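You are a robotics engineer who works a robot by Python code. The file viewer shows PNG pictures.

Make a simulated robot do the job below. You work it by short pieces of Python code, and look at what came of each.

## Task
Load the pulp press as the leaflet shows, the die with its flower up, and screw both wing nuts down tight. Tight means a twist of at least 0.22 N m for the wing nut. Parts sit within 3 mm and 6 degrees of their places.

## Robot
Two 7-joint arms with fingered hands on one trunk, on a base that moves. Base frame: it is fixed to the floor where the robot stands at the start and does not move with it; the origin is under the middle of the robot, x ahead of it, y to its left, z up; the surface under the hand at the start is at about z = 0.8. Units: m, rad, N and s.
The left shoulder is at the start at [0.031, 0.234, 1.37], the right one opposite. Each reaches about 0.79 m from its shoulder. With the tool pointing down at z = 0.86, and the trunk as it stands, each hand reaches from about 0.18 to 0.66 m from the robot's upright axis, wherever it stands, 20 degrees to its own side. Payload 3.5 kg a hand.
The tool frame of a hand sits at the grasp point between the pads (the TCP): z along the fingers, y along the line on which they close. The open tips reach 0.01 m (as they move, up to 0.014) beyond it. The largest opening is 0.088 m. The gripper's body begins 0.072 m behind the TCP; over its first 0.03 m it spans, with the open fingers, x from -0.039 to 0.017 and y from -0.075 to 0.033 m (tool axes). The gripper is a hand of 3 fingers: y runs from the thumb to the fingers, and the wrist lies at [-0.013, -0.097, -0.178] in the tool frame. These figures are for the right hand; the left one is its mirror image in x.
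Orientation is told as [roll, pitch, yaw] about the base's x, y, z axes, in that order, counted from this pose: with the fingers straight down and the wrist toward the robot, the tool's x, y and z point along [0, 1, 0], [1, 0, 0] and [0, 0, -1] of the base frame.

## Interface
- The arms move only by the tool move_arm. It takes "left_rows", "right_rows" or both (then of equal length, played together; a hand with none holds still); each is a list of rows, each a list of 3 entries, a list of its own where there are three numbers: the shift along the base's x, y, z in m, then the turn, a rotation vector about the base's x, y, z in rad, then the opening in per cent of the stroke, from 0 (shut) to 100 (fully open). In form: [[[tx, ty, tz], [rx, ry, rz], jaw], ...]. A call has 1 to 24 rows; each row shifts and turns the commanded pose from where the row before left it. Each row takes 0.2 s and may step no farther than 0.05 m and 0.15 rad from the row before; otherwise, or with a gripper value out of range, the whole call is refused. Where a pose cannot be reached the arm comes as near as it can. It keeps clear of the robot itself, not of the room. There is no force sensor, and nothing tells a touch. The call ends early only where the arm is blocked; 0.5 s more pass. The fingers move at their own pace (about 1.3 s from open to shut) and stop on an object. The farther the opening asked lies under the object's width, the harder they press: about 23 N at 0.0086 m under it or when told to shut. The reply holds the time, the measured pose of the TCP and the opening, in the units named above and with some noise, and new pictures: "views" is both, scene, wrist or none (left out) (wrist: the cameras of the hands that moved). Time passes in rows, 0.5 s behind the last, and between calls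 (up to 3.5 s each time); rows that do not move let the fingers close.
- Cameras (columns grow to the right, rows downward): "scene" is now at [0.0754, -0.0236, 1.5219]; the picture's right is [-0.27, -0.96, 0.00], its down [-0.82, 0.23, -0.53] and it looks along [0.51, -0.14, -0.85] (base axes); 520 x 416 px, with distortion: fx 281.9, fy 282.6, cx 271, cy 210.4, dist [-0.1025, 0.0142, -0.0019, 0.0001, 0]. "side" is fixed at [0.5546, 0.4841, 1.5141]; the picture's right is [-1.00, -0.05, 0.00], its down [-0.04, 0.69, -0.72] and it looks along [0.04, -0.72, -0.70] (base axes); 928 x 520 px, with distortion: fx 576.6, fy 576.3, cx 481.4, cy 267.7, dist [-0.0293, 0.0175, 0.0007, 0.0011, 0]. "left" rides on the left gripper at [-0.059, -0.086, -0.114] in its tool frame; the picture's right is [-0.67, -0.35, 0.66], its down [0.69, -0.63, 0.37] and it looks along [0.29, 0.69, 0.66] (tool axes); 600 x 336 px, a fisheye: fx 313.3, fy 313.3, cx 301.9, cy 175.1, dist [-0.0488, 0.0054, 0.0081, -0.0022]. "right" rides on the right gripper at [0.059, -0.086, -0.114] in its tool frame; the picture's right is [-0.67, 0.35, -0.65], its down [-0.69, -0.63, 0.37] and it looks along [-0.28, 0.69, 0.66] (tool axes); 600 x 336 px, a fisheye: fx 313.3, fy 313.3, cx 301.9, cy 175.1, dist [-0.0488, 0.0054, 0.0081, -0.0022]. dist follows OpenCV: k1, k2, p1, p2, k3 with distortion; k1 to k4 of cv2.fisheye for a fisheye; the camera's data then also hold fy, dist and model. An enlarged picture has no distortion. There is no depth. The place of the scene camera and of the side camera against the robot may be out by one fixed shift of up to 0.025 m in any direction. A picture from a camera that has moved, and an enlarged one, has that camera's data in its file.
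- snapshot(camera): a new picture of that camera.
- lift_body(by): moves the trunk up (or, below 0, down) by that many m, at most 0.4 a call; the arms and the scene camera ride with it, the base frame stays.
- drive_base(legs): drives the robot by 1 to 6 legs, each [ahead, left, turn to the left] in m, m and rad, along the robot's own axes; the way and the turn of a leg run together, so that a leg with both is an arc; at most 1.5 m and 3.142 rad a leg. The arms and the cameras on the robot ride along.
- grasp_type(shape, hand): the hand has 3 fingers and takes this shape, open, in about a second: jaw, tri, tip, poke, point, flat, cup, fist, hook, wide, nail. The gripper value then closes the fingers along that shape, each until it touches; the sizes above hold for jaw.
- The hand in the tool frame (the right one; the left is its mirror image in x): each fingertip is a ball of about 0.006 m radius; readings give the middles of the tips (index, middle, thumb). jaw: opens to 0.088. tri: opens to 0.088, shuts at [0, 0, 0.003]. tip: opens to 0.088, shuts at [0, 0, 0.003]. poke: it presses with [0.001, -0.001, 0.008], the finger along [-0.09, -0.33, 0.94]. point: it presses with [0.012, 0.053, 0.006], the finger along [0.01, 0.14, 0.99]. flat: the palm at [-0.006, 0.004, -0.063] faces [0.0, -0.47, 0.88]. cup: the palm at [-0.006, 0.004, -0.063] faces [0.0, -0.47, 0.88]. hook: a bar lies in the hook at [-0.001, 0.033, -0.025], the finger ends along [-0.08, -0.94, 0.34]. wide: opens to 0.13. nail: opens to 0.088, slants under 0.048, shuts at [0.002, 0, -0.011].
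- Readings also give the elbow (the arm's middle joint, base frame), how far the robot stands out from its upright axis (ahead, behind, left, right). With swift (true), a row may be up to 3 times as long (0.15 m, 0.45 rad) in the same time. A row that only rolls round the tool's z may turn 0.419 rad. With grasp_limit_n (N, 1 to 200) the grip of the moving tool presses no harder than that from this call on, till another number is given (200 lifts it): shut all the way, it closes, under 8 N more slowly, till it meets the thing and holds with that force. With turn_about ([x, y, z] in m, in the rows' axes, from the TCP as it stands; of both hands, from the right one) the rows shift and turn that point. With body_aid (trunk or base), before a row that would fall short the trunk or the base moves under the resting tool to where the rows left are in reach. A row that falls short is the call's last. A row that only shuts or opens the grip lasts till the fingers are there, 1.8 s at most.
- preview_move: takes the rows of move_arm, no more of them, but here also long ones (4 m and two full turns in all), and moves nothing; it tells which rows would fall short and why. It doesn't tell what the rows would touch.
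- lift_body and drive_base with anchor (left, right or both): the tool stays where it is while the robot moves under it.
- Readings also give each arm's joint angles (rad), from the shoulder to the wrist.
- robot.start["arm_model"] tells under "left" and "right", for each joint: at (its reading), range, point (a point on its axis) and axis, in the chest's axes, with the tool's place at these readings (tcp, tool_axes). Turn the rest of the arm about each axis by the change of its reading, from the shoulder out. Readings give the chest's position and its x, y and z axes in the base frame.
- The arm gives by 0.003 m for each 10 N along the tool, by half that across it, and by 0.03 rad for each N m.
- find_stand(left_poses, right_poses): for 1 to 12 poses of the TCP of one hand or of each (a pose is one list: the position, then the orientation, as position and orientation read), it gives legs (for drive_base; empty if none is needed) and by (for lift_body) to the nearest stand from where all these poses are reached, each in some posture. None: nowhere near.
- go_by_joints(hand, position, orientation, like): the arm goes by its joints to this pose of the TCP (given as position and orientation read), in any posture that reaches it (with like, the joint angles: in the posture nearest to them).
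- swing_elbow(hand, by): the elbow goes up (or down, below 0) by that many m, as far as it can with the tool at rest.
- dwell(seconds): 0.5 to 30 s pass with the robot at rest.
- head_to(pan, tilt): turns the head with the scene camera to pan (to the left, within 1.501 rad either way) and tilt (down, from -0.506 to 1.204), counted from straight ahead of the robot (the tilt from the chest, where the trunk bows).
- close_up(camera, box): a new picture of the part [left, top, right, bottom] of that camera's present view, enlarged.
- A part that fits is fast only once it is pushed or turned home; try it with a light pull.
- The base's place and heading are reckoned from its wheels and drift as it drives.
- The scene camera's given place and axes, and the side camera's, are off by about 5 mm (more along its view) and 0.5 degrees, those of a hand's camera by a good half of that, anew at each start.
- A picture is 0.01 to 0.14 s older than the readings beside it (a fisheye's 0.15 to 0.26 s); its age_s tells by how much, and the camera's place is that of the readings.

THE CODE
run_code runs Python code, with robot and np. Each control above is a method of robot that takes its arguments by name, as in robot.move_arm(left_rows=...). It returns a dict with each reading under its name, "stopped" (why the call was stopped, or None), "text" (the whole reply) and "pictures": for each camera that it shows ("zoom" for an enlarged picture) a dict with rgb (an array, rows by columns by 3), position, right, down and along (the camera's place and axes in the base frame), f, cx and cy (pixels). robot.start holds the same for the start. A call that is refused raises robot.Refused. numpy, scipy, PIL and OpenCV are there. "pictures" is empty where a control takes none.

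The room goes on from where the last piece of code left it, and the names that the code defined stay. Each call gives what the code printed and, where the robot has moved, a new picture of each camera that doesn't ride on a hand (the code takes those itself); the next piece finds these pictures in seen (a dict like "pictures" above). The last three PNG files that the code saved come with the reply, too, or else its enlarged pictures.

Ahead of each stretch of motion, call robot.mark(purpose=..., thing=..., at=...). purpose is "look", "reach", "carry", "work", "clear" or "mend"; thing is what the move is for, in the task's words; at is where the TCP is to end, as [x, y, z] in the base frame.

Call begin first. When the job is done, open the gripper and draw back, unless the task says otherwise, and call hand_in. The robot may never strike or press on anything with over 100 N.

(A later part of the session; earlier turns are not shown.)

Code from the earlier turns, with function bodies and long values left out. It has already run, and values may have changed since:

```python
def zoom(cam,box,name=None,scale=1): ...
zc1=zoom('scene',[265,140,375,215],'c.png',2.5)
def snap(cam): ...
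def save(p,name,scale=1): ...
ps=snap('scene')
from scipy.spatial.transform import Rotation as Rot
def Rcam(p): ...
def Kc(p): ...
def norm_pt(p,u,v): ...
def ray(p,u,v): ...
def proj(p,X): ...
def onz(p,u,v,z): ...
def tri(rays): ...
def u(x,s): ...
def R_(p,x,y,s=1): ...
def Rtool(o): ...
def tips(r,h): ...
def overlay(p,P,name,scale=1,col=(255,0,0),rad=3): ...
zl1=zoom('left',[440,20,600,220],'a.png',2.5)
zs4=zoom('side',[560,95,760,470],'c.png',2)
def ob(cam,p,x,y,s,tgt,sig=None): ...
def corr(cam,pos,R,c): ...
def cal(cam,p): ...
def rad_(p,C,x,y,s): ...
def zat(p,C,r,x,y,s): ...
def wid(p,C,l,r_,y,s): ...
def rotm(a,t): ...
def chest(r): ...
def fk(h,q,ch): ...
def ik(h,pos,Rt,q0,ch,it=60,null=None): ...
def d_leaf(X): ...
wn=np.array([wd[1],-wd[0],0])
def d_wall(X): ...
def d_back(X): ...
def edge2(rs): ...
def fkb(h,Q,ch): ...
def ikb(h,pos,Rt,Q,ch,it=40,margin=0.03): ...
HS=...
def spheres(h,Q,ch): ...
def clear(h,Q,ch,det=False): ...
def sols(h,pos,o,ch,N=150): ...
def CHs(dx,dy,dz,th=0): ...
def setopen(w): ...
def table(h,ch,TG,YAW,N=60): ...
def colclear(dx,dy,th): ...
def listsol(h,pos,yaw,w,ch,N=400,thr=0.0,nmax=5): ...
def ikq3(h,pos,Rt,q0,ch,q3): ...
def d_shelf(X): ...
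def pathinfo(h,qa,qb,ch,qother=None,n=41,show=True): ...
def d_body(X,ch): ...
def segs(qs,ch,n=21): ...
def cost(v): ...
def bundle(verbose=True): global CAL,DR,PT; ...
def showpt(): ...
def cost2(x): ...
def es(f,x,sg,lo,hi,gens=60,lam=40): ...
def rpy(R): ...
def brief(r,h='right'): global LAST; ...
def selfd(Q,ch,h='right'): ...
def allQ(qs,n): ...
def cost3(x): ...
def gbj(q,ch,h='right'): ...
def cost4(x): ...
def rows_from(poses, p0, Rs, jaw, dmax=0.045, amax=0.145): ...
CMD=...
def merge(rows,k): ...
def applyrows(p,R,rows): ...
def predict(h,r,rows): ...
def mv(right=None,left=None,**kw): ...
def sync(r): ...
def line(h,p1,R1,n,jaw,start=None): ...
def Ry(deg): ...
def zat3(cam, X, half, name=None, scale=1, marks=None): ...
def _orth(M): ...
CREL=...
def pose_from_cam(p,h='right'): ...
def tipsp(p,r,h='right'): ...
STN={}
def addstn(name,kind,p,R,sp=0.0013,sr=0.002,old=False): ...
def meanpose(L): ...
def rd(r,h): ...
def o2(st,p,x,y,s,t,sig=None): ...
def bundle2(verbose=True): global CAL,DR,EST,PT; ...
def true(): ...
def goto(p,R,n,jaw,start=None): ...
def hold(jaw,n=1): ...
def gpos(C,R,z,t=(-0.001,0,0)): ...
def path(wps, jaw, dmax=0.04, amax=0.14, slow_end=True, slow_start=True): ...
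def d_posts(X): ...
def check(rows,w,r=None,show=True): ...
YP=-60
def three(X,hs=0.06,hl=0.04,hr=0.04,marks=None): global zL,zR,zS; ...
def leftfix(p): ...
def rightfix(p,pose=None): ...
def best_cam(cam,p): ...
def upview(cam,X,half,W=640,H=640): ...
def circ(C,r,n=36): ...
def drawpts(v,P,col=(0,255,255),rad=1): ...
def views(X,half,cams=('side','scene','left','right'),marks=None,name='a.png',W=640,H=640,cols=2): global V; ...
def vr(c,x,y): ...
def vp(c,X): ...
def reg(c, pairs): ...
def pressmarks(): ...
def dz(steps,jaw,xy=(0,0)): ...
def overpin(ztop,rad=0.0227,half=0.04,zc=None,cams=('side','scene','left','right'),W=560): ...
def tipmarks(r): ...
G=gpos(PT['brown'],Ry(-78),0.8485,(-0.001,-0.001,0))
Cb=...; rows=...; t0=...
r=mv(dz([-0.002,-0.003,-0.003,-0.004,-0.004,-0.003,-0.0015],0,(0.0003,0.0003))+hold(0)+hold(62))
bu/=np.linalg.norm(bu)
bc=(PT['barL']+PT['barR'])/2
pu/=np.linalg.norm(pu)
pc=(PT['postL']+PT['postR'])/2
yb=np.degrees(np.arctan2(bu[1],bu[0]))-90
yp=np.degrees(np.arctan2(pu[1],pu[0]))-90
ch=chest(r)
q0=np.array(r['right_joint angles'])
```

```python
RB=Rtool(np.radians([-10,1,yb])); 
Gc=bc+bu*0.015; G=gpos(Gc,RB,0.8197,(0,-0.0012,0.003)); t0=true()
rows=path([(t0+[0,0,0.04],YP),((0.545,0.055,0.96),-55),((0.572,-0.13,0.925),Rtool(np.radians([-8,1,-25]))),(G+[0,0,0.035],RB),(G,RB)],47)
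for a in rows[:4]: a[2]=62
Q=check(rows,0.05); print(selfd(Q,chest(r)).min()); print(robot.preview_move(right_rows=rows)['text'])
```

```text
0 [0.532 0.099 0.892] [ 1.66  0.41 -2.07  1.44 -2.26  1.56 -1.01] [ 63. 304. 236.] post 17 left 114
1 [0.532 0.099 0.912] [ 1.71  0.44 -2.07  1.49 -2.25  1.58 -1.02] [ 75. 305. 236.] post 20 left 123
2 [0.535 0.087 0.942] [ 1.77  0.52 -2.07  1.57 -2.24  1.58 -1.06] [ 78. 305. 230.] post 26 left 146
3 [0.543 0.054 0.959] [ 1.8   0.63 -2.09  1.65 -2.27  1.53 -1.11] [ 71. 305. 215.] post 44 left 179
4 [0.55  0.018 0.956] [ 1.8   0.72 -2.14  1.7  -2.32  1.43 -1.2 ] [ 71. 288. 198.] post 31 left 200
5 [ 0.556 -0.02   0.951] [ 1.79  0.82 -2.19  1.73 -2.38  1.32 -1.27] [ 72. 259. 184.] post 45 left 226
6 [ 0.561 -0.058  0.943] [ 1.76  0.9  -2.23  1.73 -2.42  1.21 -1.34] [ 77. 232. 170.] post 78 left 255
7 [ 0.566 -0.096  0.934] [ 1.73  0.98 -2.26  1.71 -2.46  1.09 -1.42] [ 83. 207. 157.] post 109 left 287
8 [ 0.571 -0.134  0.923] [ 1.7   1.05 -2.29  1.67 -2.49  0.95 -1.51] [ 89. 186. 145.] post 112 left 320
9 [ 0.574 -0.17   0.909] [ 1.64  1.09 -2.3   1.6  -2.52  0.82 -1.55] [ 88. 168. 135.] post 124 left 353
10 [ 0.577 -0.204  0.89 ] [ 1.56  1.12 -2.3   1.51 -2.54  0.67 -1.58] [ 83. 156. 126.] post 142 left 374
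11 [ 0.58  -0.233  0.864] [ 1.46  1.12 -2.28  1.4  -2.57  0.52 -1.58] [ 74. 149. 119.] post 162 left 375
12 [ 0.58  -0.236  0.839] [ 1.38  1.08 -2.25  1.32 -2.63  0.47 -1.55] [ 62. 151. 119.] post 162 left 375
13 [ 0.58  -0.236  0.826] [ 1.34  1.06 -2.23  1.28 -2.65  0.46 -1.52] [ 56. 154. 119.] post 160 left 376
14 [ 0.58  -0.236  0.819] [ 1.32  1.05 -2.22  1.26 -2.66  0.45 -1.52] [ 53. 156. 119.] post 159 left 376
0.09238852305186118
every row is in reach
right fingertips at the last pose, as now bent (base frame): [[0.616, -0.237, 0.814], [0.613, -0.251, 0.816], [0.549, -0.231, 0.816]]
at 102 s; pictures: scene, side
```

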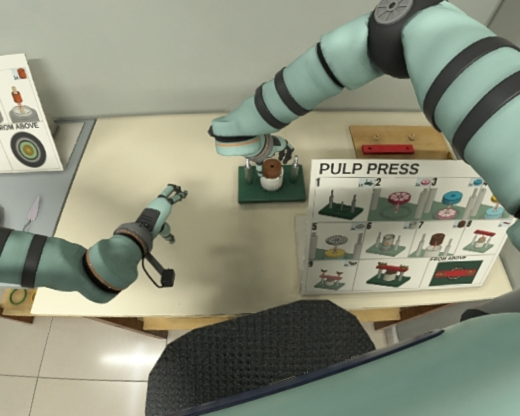

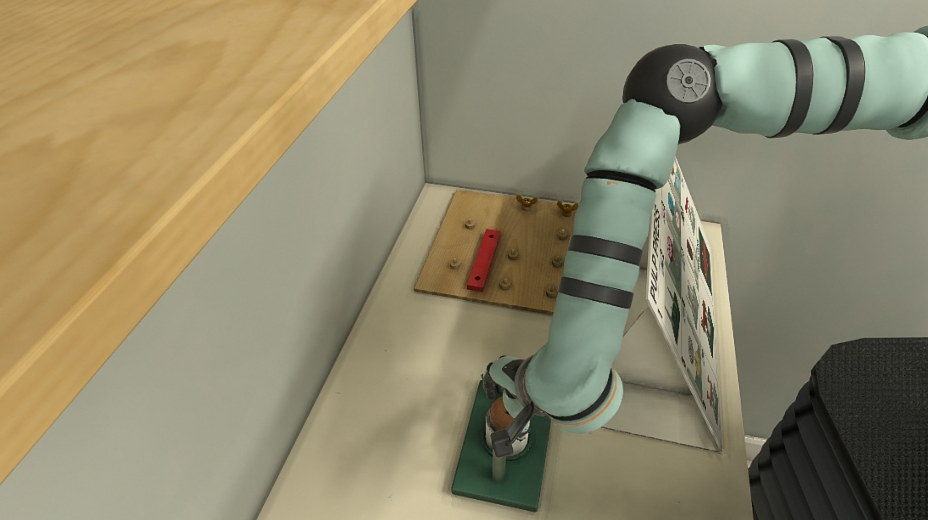

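```python
G[2]=0.8206
rows=path([(t0+[0,0,0.04],YP),((0.545,0.055,0.96),-55),((0.572,-0.13,0.925),Rtool(np.radians([-8,1,-25]))),(G+[0,0,0.035],RB),(G,RB)],47)
for a in rows[:4]: a[2]=62
robot.mark(purpose='reach',thing='red bar',at=G.tolist())
r=mv(rows+hold(47)); print(r['right_fingertips'],true()); print(tipmarks(r))
def barmarks(c,uu,z):
    n=np.array([uu[1],-uu[0],0]); c=np.r_[c[:2],z]
    return np.vstack([c+s*uu+k*n*0.01375 for s in np.linspace(-0.0745,0.0745,31) for k in (-1,1)]+[circ(c+k*uu*0.056,0.0049,14) for k in (-1,1)])
views(Gc,0.06,cams=('side','right'),marks=np.vstack([barmarks(bc,bu,0.8216),tipmarks(r)]))
```

```text
t 105.3 right [0.5829, -0.238, 0.8213] rpy [-10.    1.3  -9.7] w 0.0407 q [ 1.26  1.09 -2.08  1.26 -2.6   0.49 -1.69] elb [0.3144, -0.2361, 1.2227] clear [ 50. 142. 117.] chest z 1.2467 | stopped: None
right joints allow a turn about the tool's z of [1.571, -1.222]
[[0.0054, 0.0263, 0.0031], [-0.0088, 0.025, 0.0034], [0.0001, -0.027, 0.003]] [ 0.5818 -0.2355  0.8206]
[[ 0.6085 -0.2353  0.8162]
 [ 0.6049 -0.2489  0.8183]
 [ 0.5551 -0.2313  0.8181]]
at 105 s; pictures: scene, side, a.png
```

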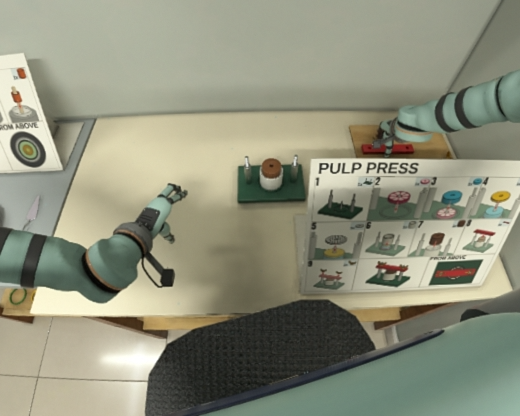

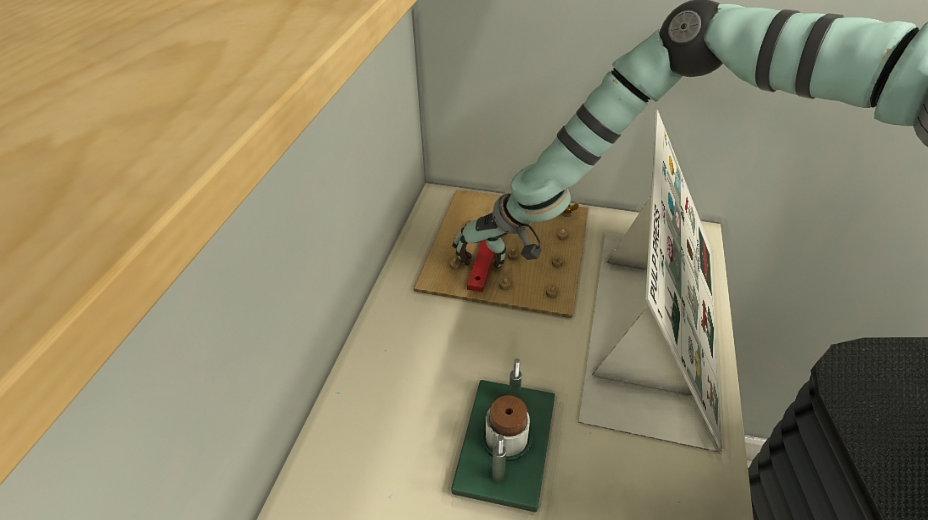

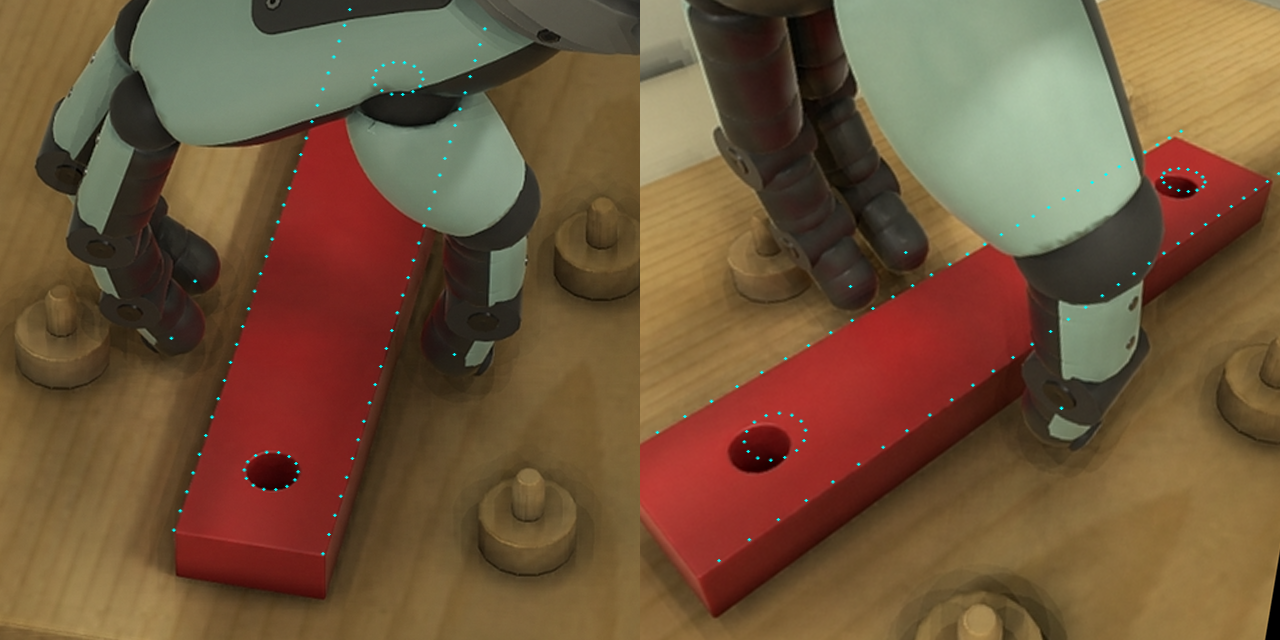

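```python
r=mv(hold(0),grasp_limit_n=18); print(r['right_fingertips'])
if 0.018<r['right_grip_width']<0.030:
    robot.mark(purpose='carry',thing='red bar',at=[0.535,0.113,0.897])
    RP=Rtool(np.radians([-10,1,yp])); H=gpos(pc+pu*0.0135,RP,0.934,(0,-0.0012,0.003)); t0=true()
    rows=path([(t0+[0,0,0.03],RB),(t0+[-0.008,0.07,0.115],RB),((0.545,-0.02,0.96),RP),(H+[0,0,0.018],RP),(H,RP)],0)
    Q=check(rows+dz([-0.019,-0.019],0),0.03); print(robot.preview_move(right_rows=rows)['text'])
```

```text
t 106.6 right [0.5847, -0.2366, 0.8206] rpy [-9.9  0.8 -9.8] w 0.0241 q [ 1.26  1.09 -2.08  1.26 -2.62  0.49 -1.68] elb [0.3144, -0.2361, 1.2227] clear [ 50. 143. 116.] chest z 1.2466 | stopped: None
right joints allow a turn about the tool's z of [1.571, -1.222]
[[0.005, 0.0161, 0.004], [-0.0084, 0.0182, 0.0041], [0.0, -0.0245, 0.0025]]
0 [ 0.583 -0.236  0.835] [ 1.29  1.11 -2.09  1.3  -2.6   0.5  -1.7 ] [ 55. 140. 121.] post 161 left 376
1 [ 0.583 -0.236  0.854] [ 1.34  1.15 -2.11  1.35 -2.57  0.52 -1.73] [ 65. 135. 121.] post 165 left 376
2 [ 0.582 -0.225  0.884] [ 1.43  1.19 -2.14  1.45 -2.55  0.59 -1.78] [ 78. 131. 124.] post 164 left 375
3 [ 0.579 -0.201  0.914] [ 1.53  1.22 -2.16  1.57 -2.53  0.68 -1.81] [ 89. 131. 130.] post 159 left 374
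4 [ 0.576 -0.172  0.937] [ 1.61  1.23 -2.17  1.67 -2.54  0.79 -1.82] [ 96. 136. 139.] post 152 left 370
5 [ 0.57  -0.136  0.949] [ 1.66  1.2  -2.16  1.75 -2.56  0.89 -1.79] [ 92. 146. 151.] post 141 left 338
6 [ 0.561 -0.1    0.956] [ 1.7   1.15 -2.15  1.82 -2.59  0.99 -1.76] [ 83. 161. 165.] post 135 left 305
7 [ 0.553 -0.063  0.961] [ 1.73  1.08 -2.14  1.87 -2.6   1.09 -1.72] [ 68. 180. 179.] post 102 left 271
8 [ 0.547 -0.025  0.964] [ 1.75  1.   -2.11  1.89 -2.6   1.17 -1.68] [ 56. 205. 191.] post 70 left 237
9 [0.543 0.013 0.963] [ 1.76  0.9  -2.09  1.88 -2.59  1.23 -1.65] [ 59. 233. 201.] post 45 left 203
10 [0.541 0.051 0.962] [ 1.76  0.8  -2.06  1.85 -2.56  1.29 -1.63] [ 53. 264. 210.] post 38 left 170
11 [0.538 0.088 0.96 ] [ 1.77  0.69 -2.03  1.79 -2.53  1.34 -1.62] [ 59. 296. 219.] post 53 left 137
12 [0.537 0.112 0.956] [ 1.77  0.62 -2.01  1.75 -2.51  1.36 -1.62] [ 69. 304. 224.] post 48 left 115
13 [0.537 0.113 0.944] [ 1.74  0.61 -2.02  1.73 -2.53  1.36 -1.6 ] [ 67. 304. 224.] post 40 left 109
14 [0.537 0.113 0.938] [ 1.73  0.6  -2.02  1.72 -2.54  1.35 -1.59] [ 63. 304. 224.] post 37 left 106
15 [0.537 0.113 0.919] [ 1.69  0.57 -2.03  1.69 -2.57  1.34 -1.57] [ 51. 304. 224.] post 32 left 95
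16 [0.537 0.113 0.9  ] [ 1.65  0.54 -2.04  1.65 -2.6   1.32 -1.55] [ 41. 304. 224.] post 31 left 86
every row is in reach
right fingertips at the last pose, as now bent (base frame): [[0.551, 0.115, 0.928], [0.552, 0.101, 0.93], [0.512, 0.117, 0.93]]
at 107 s; pictures: scene, side
```

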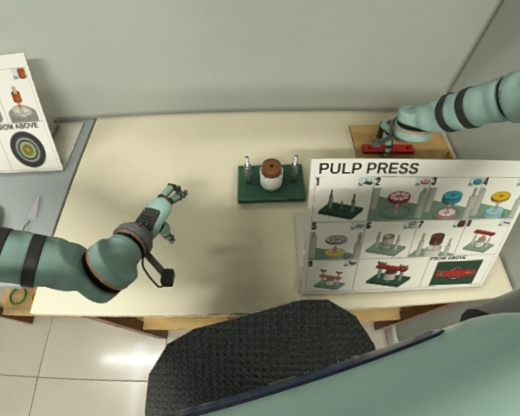

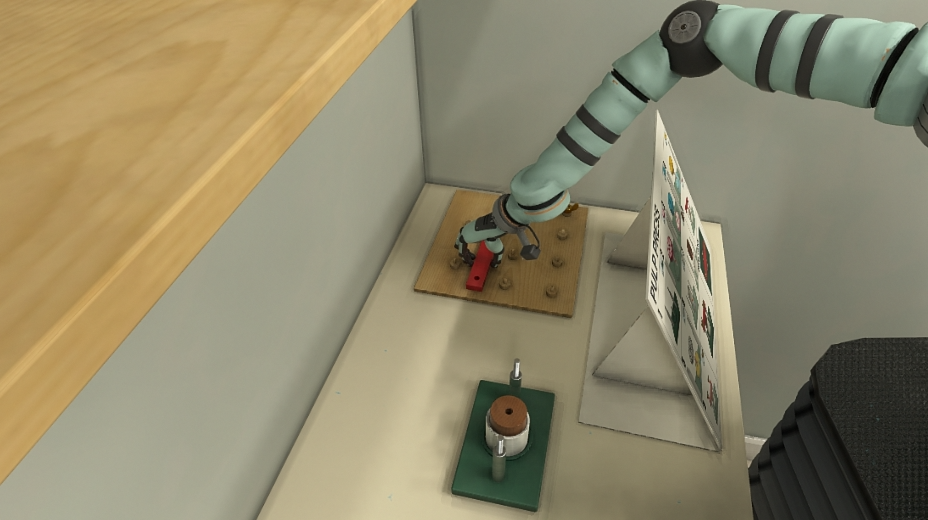

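```python
H=gpos(pc+pu*0.0135,RP,0.938,(0,-0.003,0.003))
rows=path([(t0+[0,0,0.03],RB),(t0+[-0.008,0.07,0.115],RB),((0.547,-0.02,0.962),RP),(H+[0,0,0.018],RP),(H,RP)],0)
r=mv(rows); print(r['right_fingertips'],true())
views(np.r_[pc[:2],0.925],0.085,marks=np.vstack([pressmarks(),barmarks(pc,pu,0.939)]))
```

```text
t 110.0 right [0.5385, 0.112, 0.9366] rpy [-10.1   1.1  -9.3] w 0.0196 q [ 1.72  0.6  -2.02  1.71 -2.54  1.35 -1.6 ] elb [0.3857, -0.0674, 1.3051] clear [ 63. 304. 225.] chest z 1.2484 | stopped: None
right joints allow a turn about the tool's z of [1.92, -1.047]
[[0.0041, 0.0138, 0.0042], [-0.0088, 0.0144, 0.003], [-0.0009, -0.0202, 0.0027]] [0.537  0.1132 0.938 ]
Traceback (most recent call last):
  File "code44", line 25, in views
    V={c:upview(c,X,half,W,H) for c in cams}; ims=[drawpts(V[c],marks) if marks is not None else V[c]['rgb'] for c in cams]
         ~~~~~~^^^^^^^^^^^^^^
  File "code44", line 12, in upview
    X=np.array(X,float); z=best_cam(cam,zat3(cam,X,half*({'side':1.9,'scene':1.4}.get(cam,1.35))))
                                        ~~~~^^^^^^^^^^^^^^^^^^^^^^^^^^^^^^^^^^^^^^^^^^^^^^^^^^^^^
  File "code35", line 12, in zat3
    z=zoom(cam,[float(cx-w),float(cy-hh),float(cx+w),float(cy+hh)])
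  File "code2", line 3, in zoom
    r=robot.close_up(camera=cam,box=box); p=r['pictures']['zoom']
Refused: -93.86081352155213 is not a number from 0 to 336
at 110 s; pictures: scene, side, 246_zoom.png, 248_zoom.png, 250_zoom.png
```

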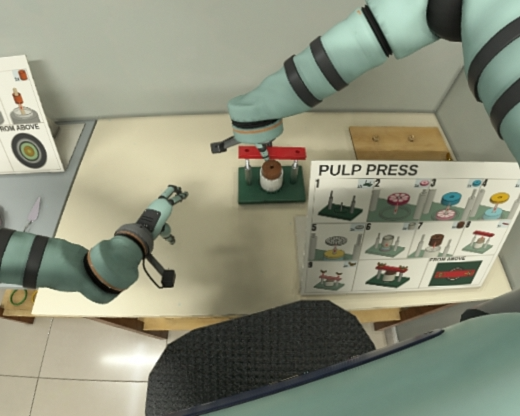

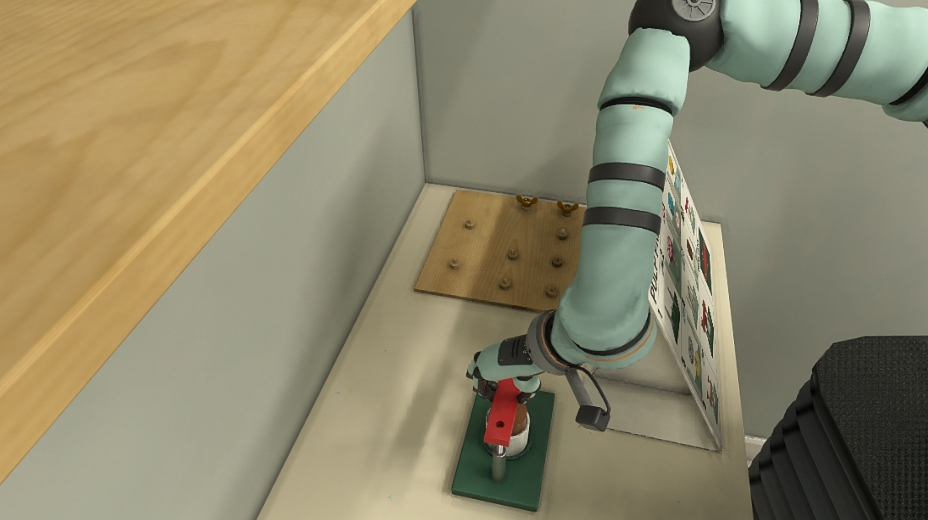

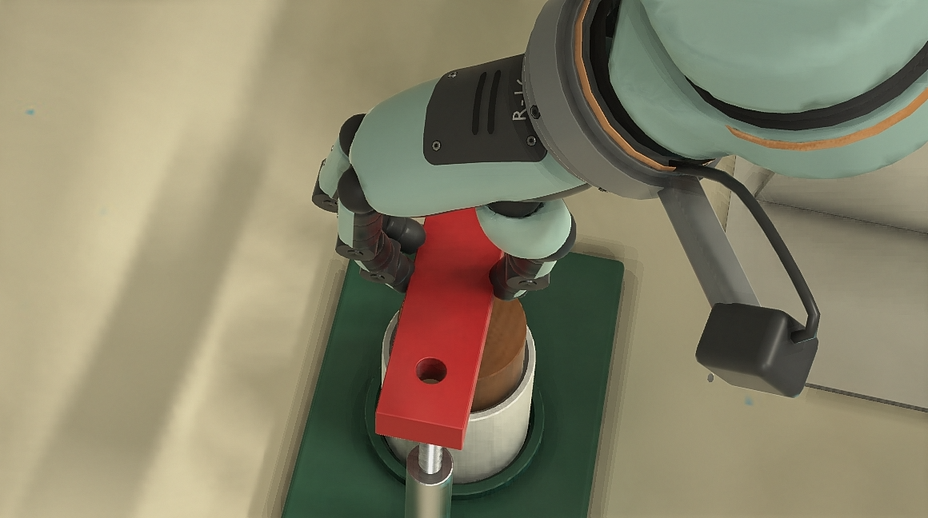

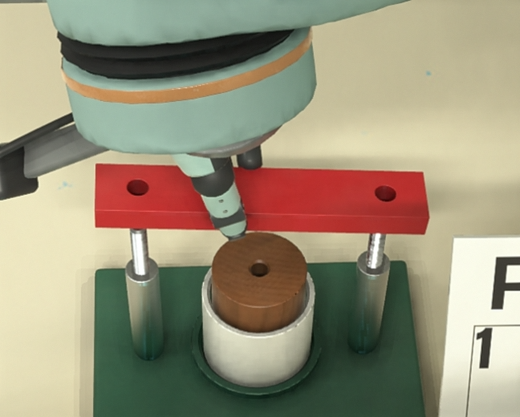

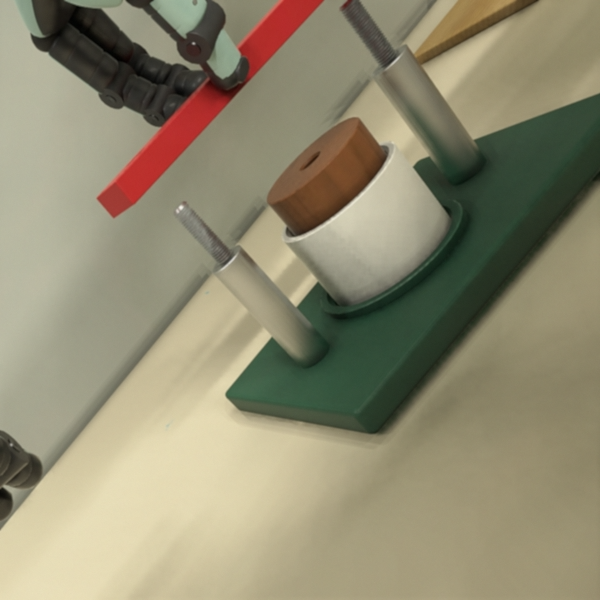

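```python
def zat3(cam,X,half,name=None,scale=1,marks=None):
    p=best_cam(cam,snap(cam)); c=proj(p,X); d=np.linalg.norm(np.array(X)-p['position']); w=half/d*p['f']; H,W=p['rgb'].shape[:2]
    if cam in('side','scene'):
        hh=w*H/W; cx=np.clip(c[0],w,W-w); cy=np.clip(c[1],hh,H-hh)
    else:
        cy=np.clip(c[1],5,H-5); w=min(w+abs(cy-c[1]),W/2-1); hh=min(w,cy,H-cy); cx=np.clip(c[0],w,W-w)
    z=zoom(cam,[float(cx-w),float(cy-hh),float(cx+w),float(cy+hh)])
    if name: save(z,name,scale)
    return z
def both(half=0.025,zc=0.926,marks=None,W=400,cams=('side','scene','left','right')):
    global VV
    VV={}; ims=[]
    for j,n in enumerate(('postL','postR')):
        row=[]
        for i,c in enumerate(cams):
            v=upview(c,np.r_[PT[n][:2],zc],half,W,W); v['ox']=i*W; v['oy']=j*W; VV[n,c]=v; row.append(drawpts(v,marks) if marks is not None else v['rgb'])
        ims.append(np.hstack(row))
    save(np.vstack(ims),'a.png')
def vvr(n,c,x,y): v=VV[n,c]; return ray(v,x-v['ox'],y-v['oy'])
def vvp(n,c,X): v=VV[n,c]; return proj(v,X)+[v['ox'],v['oy']]
def vvreg(n,c,X,px): d=np.array(px)-vvp(n,c,X); VV[n,c]['cx']+=d[0]; VV[n,c]['cy']+=d[1]; return d
both(0.04,0.915,pressmarks(),W=440)
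```

```text
at 110 s; pictures: a.png
```

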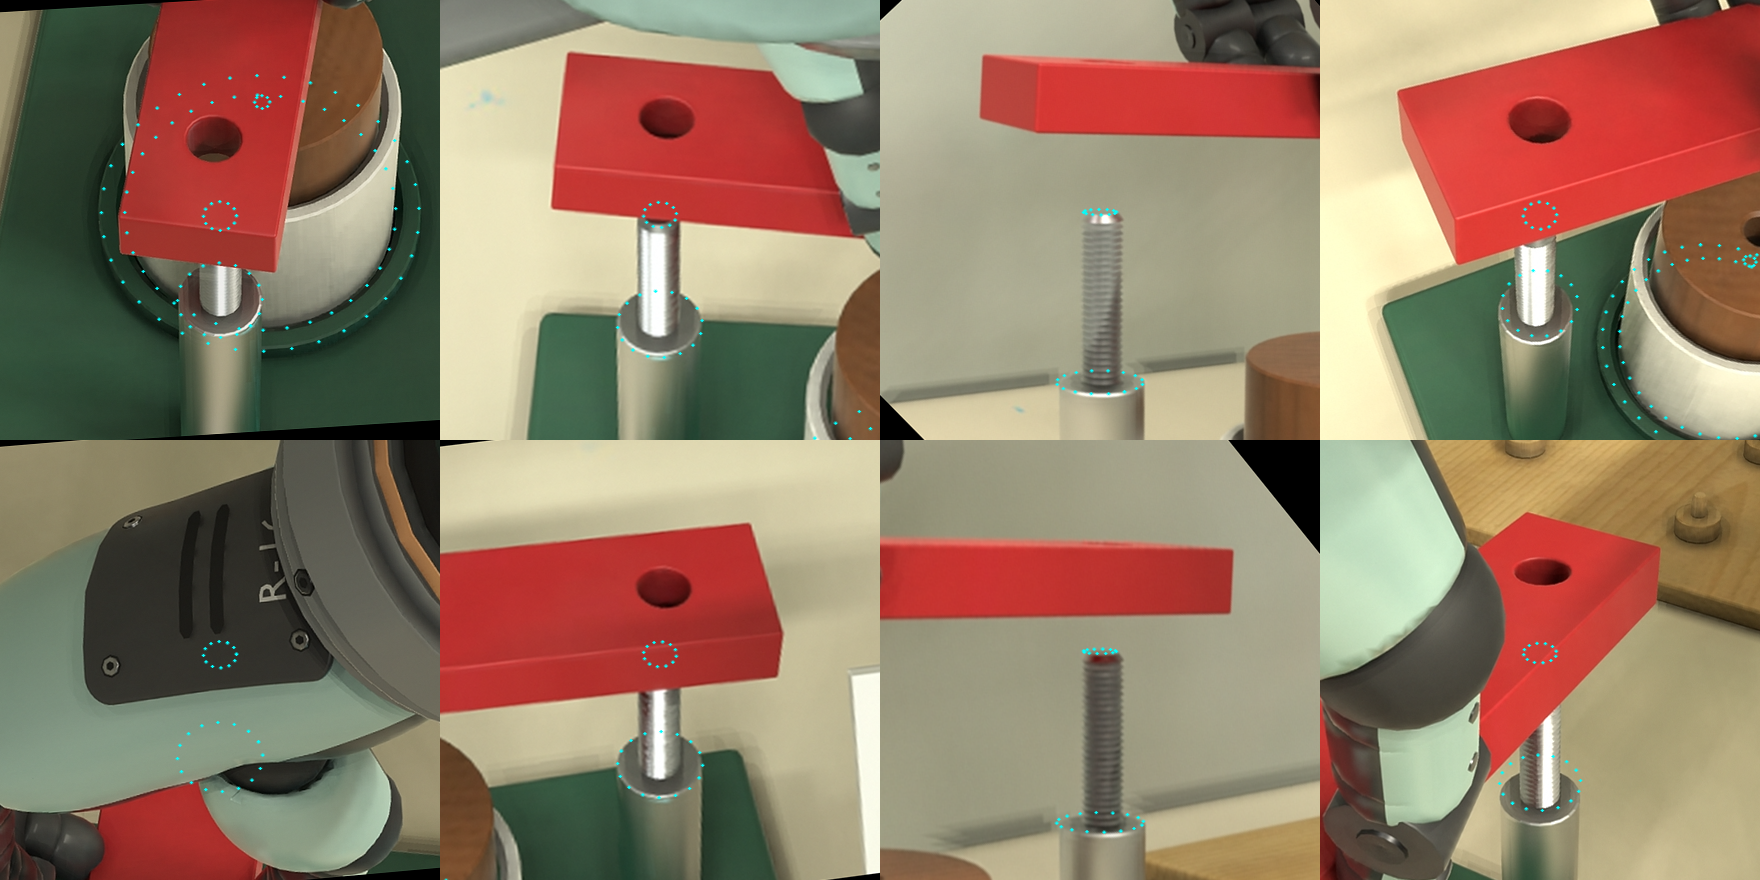

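```python
print(vvreg('postL','side',PT['shL'],(220,300)),vvreg('postL','scene',PT['shL'],(659,323)),vvreg('postL','left',PT['postL'],(1102,214)),vvreg('postL','right',PT['shL'],(1536,313)))
print(vvreg('postR','scene',PT['shR'],(660,766)),vvreg('postR','left',PT['postR'],(1103,654)),vvreg('postR','right',PT['shR'],(1540,795)))
hL,e=tri([vvr('postL','side',214,138),vvr('postL','scene',666,117),vvr('postL','left',1104,62),vvr('postL','right',1540,119)]); print(hL,e,hL-PT['postL'])
hR,e=tri([vvr('postR','scene',664,587),vvr('postR','left',1108,544),vvr('postR','right',1543,571)]); print(hR,e,hR-PT['postR'])
d=hL-hR; print(np.linalg.norm(d),np.degrees(np.arcsin(d[2]/np.linalg.norm(d))),np.degrees(np.arctan2(d[1],d[0]))-90,yp)
c1,e=tri([vvr('postL','side',122,219),vvr('postL','scene',568,52),vvr('postL','left',983,55),vvr('postL','right',1398,91)]); print(c1,e)
c2,e=tri([vvr('postL','side',279,237),vvr('postL','scene',555,164),vvr('postL','left',1037,64),vvr('postL','right',1456,218)]); print(c2,e,np.linalg.norm(c1-c2))
c3,e=tri([vvr('postL','side',276,271),vvr('postL','scene',552,207),vvr('postL','left',1036,132),vvr('postL','right',1459,264)]); print(c3,e,c2-c3)
```

```text
[0.5428 0.5522] [-0.4007 -0.5427] [2.5    2.3812] [-3.4072 11.0226]
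[0.3767 2.0907] [3.5    3.2263] [ 0.3692 13.5185]
[0.5414 0.1541 0.9433] [0.0006 0.0009 0.0006 0.0003] [ 0.0006 -0.001   0.0269]
[0.5218 0.0444 0.9365] [0.0004 0.0001 0.0003] [-0.0008 -0.0004  0.0199]
0.1115959307360434 3.491099350229004 -10.14381664286384 -9.408694309457076
[0.5576 0.1701 0.9442] [0.001  0.0008 0.0007 0.0004]
[0.5308 0.1747 0.9447] [0.0007 0.0007 0.0005 0.0003] 0.027196016537075256
[0.531  0.1752 0.9332] [0.0007 0.0006 0.0006 0.0002] [-0.0001 -0.0005  0.0115]
at 110 s; pictures: none, as the robot has not moved
```

```python
dR=Rot.align_vectors([pu],[d/np.linalg.norm(d)])[0]; dR=Rot.from_rotvec(pu*np.radians(-0.5))*dR; print(np.degrees(dR.as_rotvec()))
nb=dR.inv().apply([0,0,1]); cb=(hL+hR)/2-0.006*nb; ct=np.r_[pc[:2],0.9266]
newp=ct+dR.apply(true()-cb); newR=dR.as_matrix()@CMD['right'][1]; print(newp-true())
r=mv(goto(newp,newR,2,0)+hold(0)); print(r['right_fingertips'])
both(0.03,0.912,barmarks(pc,pu,0.9325),W=400)
```

```text
[-3.5291  0.0781  0.719 ]
[-0.0001  0.0006 -0.0082]
t 110.8 right [0.5376, 0.1135, 0.9288] rpy [-13.4   0.6  -8.5] w 0.0196 q [ 1.72  0.54 -2.04  1.68 -2.54  1.38 -1.63] elb [0.388, -0.0497, 1.2996] clear [ 65. 306. 225.] chest z 1.2499 | stopped: None
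right joints allow a turn about the tool's z of [1.745, -1.047]
[[0.0041, 0.0138, 0.0042], [-0.0088, 0.0144, 0.003], [-0.0009, -0.0202, 0.0027]]
at 111 s; pictures: scene, side, a.png
```

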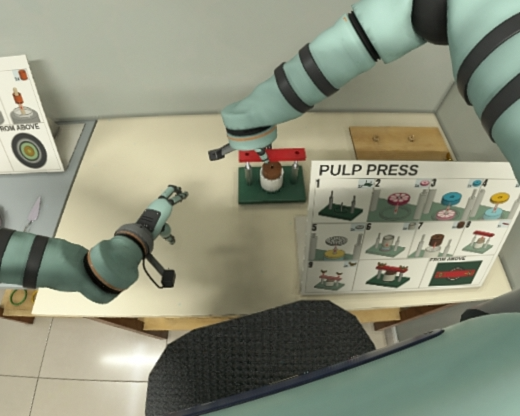

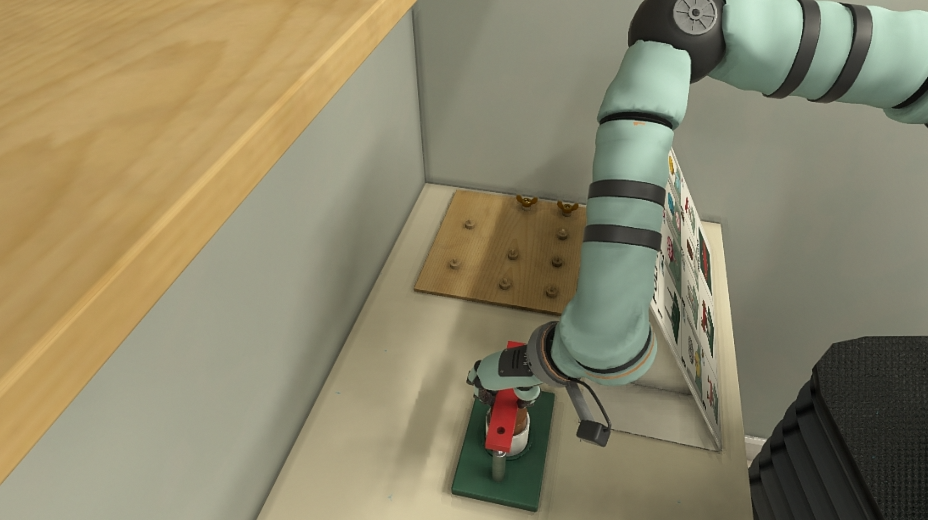

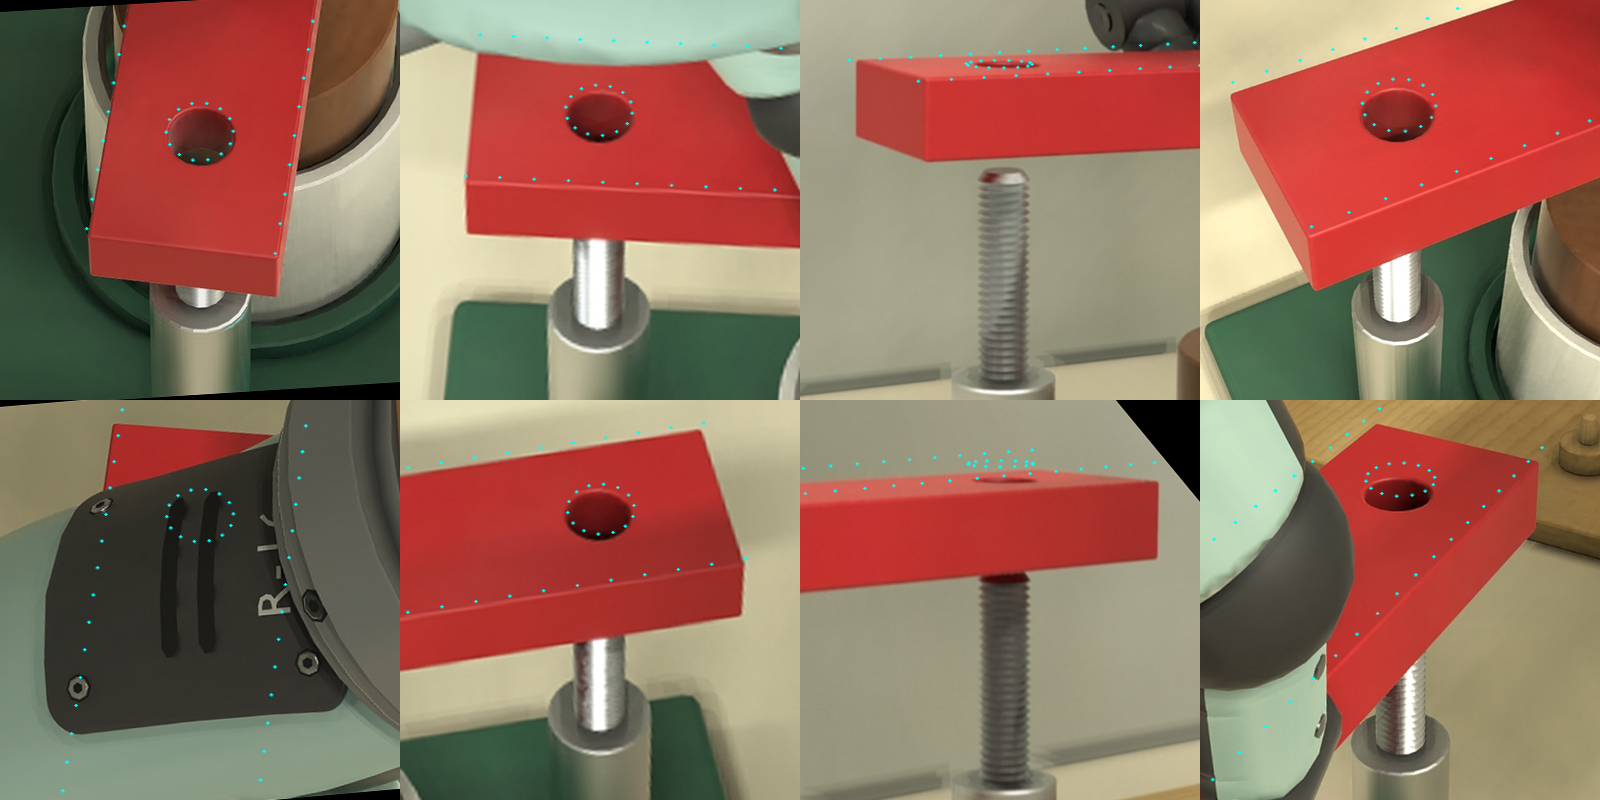

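```python
r=mv(dz([-0.003,-0.003,-0.004,-0.006,-0.007,-0.005,-0.004,-0.002],0)+hold(0)); print(r['right_fingertips'],true())
both(0.03,0.895,None,W=400,cams=('scene','left'))
```

```text
t 112.7 right [0.5376, 0.1134, 0.8966] rpy [-13.4   0.5  -8.5] w 0.0196 q [ 1.65  0.49 -2.06  1.61 -2.58  1.35 -1.6 ] elb [0.3884, -0.0436, 1.2744] clear [ 44. 304. 224.] chest z 1.2489 | stopped: None
right joints allow a turn about the tool's z of [1.571, -1.047]
[[0.0041, 0.0138, 0.0042], [-0.0089, 0.0152, 0.0017], [-0.0009, -0.0202, 0.0027]] [0.5369 0.1138 0.8958]
at 113 s; pictures: scene, side, a.png
```

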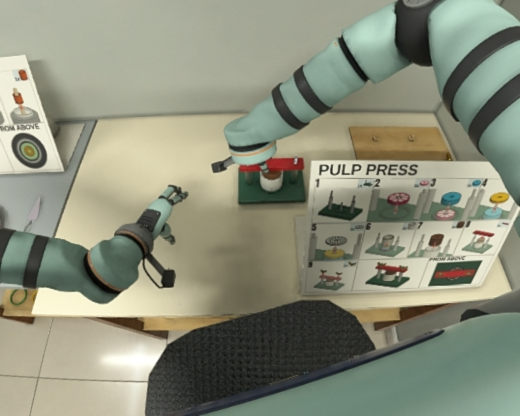

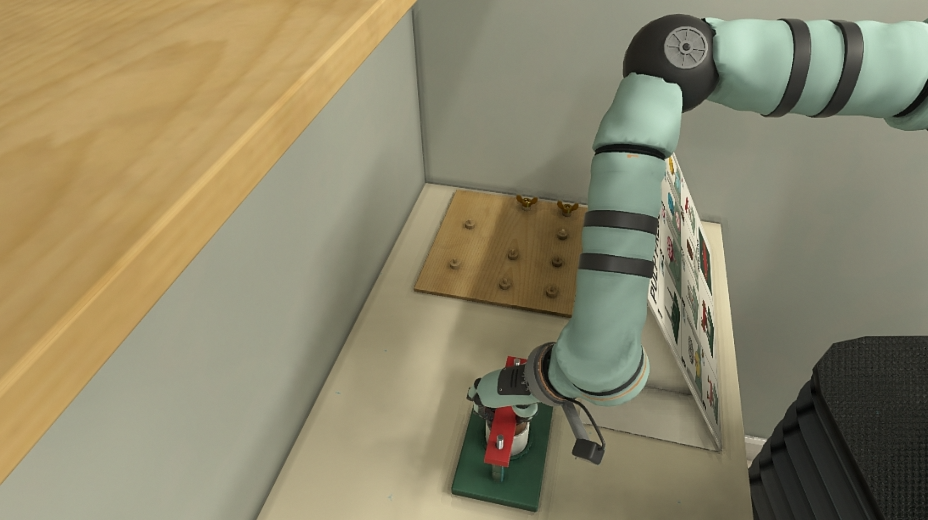

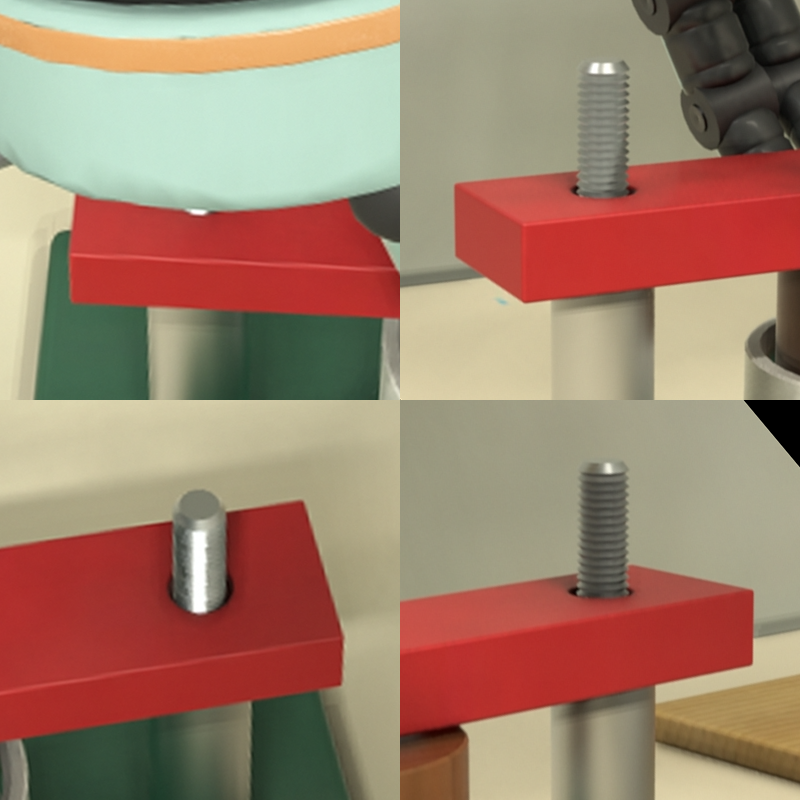

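```python
r=mv(hold(42)); print(r['right_fingertips'])
def stcam(st,p):
    q=dict(p); a,R=EST[st]; k=STN[st]['kind']
    if k=='scene': q['position']=a; Rc=R
    else: Rc=R@CREL[k][1]; q['position']=a+R@CREL[k][0]
    q['right'],q['down'],q['along']=Rc.T; return cal(k,q)
rs=[R_(cal('side',zs4),333,40,2),R_(cal('side',zs4),344,200,2),R_(stcam('C0',zc1),1062,10,2.5),R_(stcam('L0',zl1),642,40,2.5),R_(stcam('L0',zl1),632,280,2.5),R_(stcam('C0',ps),985,30,2.5),R_(stcam('C0',ps),900,305,2.5)]
A=[];b=[]
for o,d_ in rs: n=np.array([-d_[1],d_[0]])/np.linalg.norm(d_[:2]); A.append(n); b.append(n@o[:2])
wc=np.linalg.lstsq(np.array(A),np.array(b),rcond=None)[0]; print('wall corner',wc,np.array(A)@wc-b,'table corner',PT['corner'],(np.r_[wc,0]-PT['corner'])@wn,d_wall(np.array([PT['nut1'],PT['nut2']])))
views(true()+CMD['right'][1]@[0,0.015,-0.035],0.06,cams=('side','left'),marks=np.vstack([true()+CMD['right'][1]@np.array([x,y,z]) for x in (-0.009,) for y in np.arange(0,0.0601,0.01) for z in np.arange(0,-0.081,-0.02)]))
```

```text
t 114.1 right [0.5382, 0.1134, 0.8944] rpy [-13.4   0.6  -8.5] w 0.0364 q [ 1.65  0.49 -2.06  1.61 -2.58  1.35 -1.6 ] elb [0.3884, -0.0436, 1.2744] clear [ 43. 305. 225.] chest z 1.2488 | stopped: None
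right joints allow a turn about the tool's z of [1.571, -1.047]
[[0.0053, 0.0238, 0.0044], [-0.0102, 0.0243, 0.0026], [-0.0004, -0.0257, 0.0013]]
wall corner [ 0.7149 -0.4964] [ 0.0006 -0.0004 -0.0006 -0.0001 -0.0006 -0.0001  0.0013] table corner [ 0.7123 -0.493   0.8012] -0.002971818406356064 [0.0499 0.0512]
at 114 s; pictures: scene, side, a.png
```

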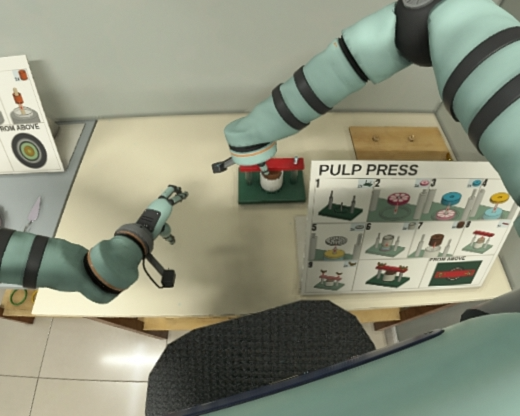

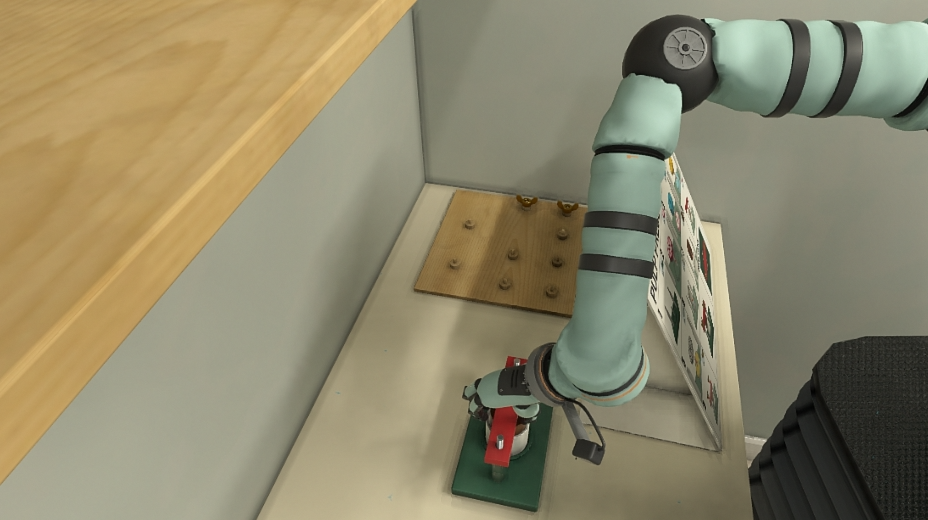

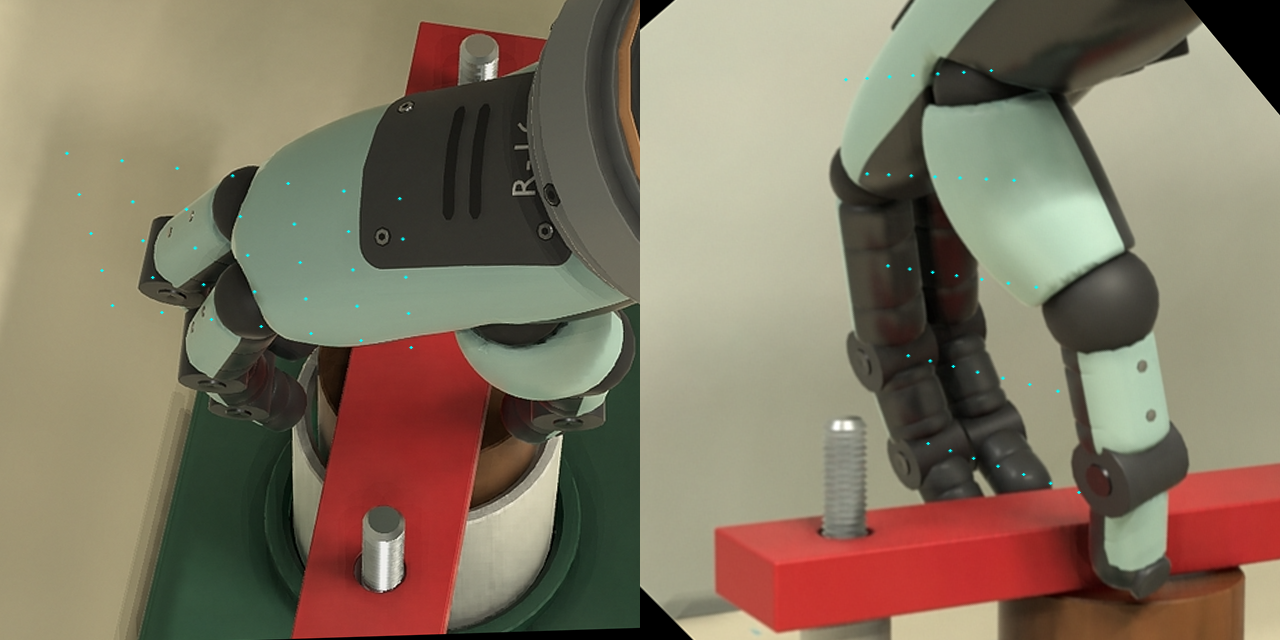

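```python
HS=np.vstack([HS,[-0.009,0.04,-0.026,0.009]])
def setopen(w):
    a=w/2+0.006
    HS[0,1]=a; HS[1,1]=0.018+a*0.5; HS[5,1]=-a; HS[6,1]=-0.045; HS[8,1]=0.028+0.42*w
for n in ('nut1','nut2'):
    wa,wb=PT['w'+n[-1]+'a'],PT['w'+n[-1]+'b']; print(n,PT[n],np.degrees(np.arctan2(*(wa-wb)[1::-1])))
YN=-112
G=gpos(PT['nut1'],Ry(YN),0.8272,(-0.0015,-0.0005,0)); t0=true()
rows=path([(t0+[0,0,0.035],CMD['right'][1]),((0.54,0.05,0.965),Rtool(np.radians([-8,0,-25]))),((0.52,-0.22,0.94),-88),(G+[0,0.006,0.05],YN),(G+[0,0.001,0.022],YN)],28)
for a in rows[:4]: a[2]=42
Q=check(rows+dz([-0.011,-0.011],28,(0,-0.001)),0.025); print(robot.preview_move(right_rows=rows+dz([-0.022],28))['text'])
```

```text
nut1 [ 0.5034 -0.4074  0.8289] -10.603322871782312
nut2 [ 0.425 -0.393  0.829] -9.309671749370517
0 [0.536 0.114 0.907] [ 1.68  0.51 -2.06  1.63 -2.56  1.36 -1.6 ] [ 50. 305. 226.] post 30 left 85
1 [0.537 0.114 0.927] [ 1.72  0.54 -2.05  1.67 -2.54  1.37 -1.63] [ 62. 305. 226.] post 31 left 94
2 [0.538 0.099 0.949] [ 1.75  0.6  -2.03  1.72 -2.51  1.42 -1.58] [ 67. 305. 223.] post 52 left 117
3 [0.539 0.064 0.964] [ 1.76  0.71 -2.03  1.78 -2.5   1.44 -1.52] [ 60. 291. 217.] post 43 left 156
4 [0.539 0.035 0.965] [ 1.75  0.77 -2.04  1.79 -2.5   1.47 -1.46] [ 58. 273. 215.] post 40 left 181
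5 [0.538 0.008 0.964] [ 1.74  0.82 -2.05  1.8  -2.49  1.51 -1.39] [ 61. 258. 213.] post 43 left 205
6 [ 0.536 -0.025  0.962] [ 1.72  0.88 -2.06  1.8  -2.48  1.54 -1.34] [ 66. 239. 212.] post 60 left 233
7 [ 0.533 -0.061  0.959] [ 1.7   0.94 -2.07  1.8  -2.47  1.56 -1.29] [ 72. 218. 211.] post 88 left 266
8 [ 0.53  -0.098  0.955] [ 1.67  1.01 -2.08  1.78 -2.46  1.56 -1.24] [ 80. 197. 211.] post 120 left 303
9 [ 0.527 -0.136  0.951] [ 1.64  1.08 -2.08  1.75 -2.44  1.56 -1.21] [ 88. 177. 209.] post 142 left 343
10 [ 0.524 -0.173  0.947] [ 1.6   1.13 -2.07  1.7  -2.41  1.55 -1.18] [ 98. 160. 193.] post 163 left 374
11 [ 0.521 -0.207  0.942] [ 1.56  1.18 -2.06  1.63 -2.36  1.54 -1.15] [104. 147. 177.] post 190 left 374
12 [ 0.518 -0.243  0.936] [ 1.52  1.21 -2.06  1.56 -2.32  1.52 -1.16] [107. 136. 164.] post 219 left 375
13 [ 0.515 -0.281  0.928] [ 1.47  1.24 -2.05  1.47 -2.28  1.47 -1.18] [107. 126. 155.] post 251 left 375
14 [ 0.511 -0.319  0.918] [ 1.41  1.25 -2.04  1.36 -2.23  1.42 -1.22] [104.  91. 145.] post 275 left 375
15 [ 0.508 -0.356  0.906] [ 1.34  1.23 -2.02  1.21 -2.16  1.38 -1.27] [ 98.  54. 136.] post 300 left 376
16 [ 0.505 -0.391  0.89 ] [ 1.25  1.18 -1.98  1.   -2.06  1.35 -1.34] [ 89.  21. 125.] post 325 left 376
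17 [ 0.504 -0.405  0.869] [ 1.17  1.1  -1.95  0.81 -1.99  1.34 -1.39] [ 73.   8. 118.] post 332 left 377
18 [ 0.504 -0.407  0.856] [ 1.13  1.06 -1.94  0.74 -1.97  1.32 -1.41] [ 63.   5. 118.] post 330 left 377
19 [ 0.504 -0.408  0.849] [ 1.11  1.03 -1.93  0.7  -1.96  1.31 -1.42] [ 57.   5. 118.] post 328 left 377
20 [ 0.504 -0.409  0.838] [ 1.08  0.99 -1.92  0.63 -1.94  1.29 -1.44] [ 47.   4. 117.] post 325 left 377
21 [ 0.504 -0.409  0.827] [ 1.05  0.95 -1.91  0.55 -1.92  1.28 -1.47] [ 37.   4. 118.] post 321 left 377
every row is in reach
right fingertips at the last pose, as now bent (base frame): [[0.501, -0.432, 0.822], [0.487, -0.426, 0.823], [0.515, -0.384, 0.824]]
at 114 s; pictures: scene, side
```

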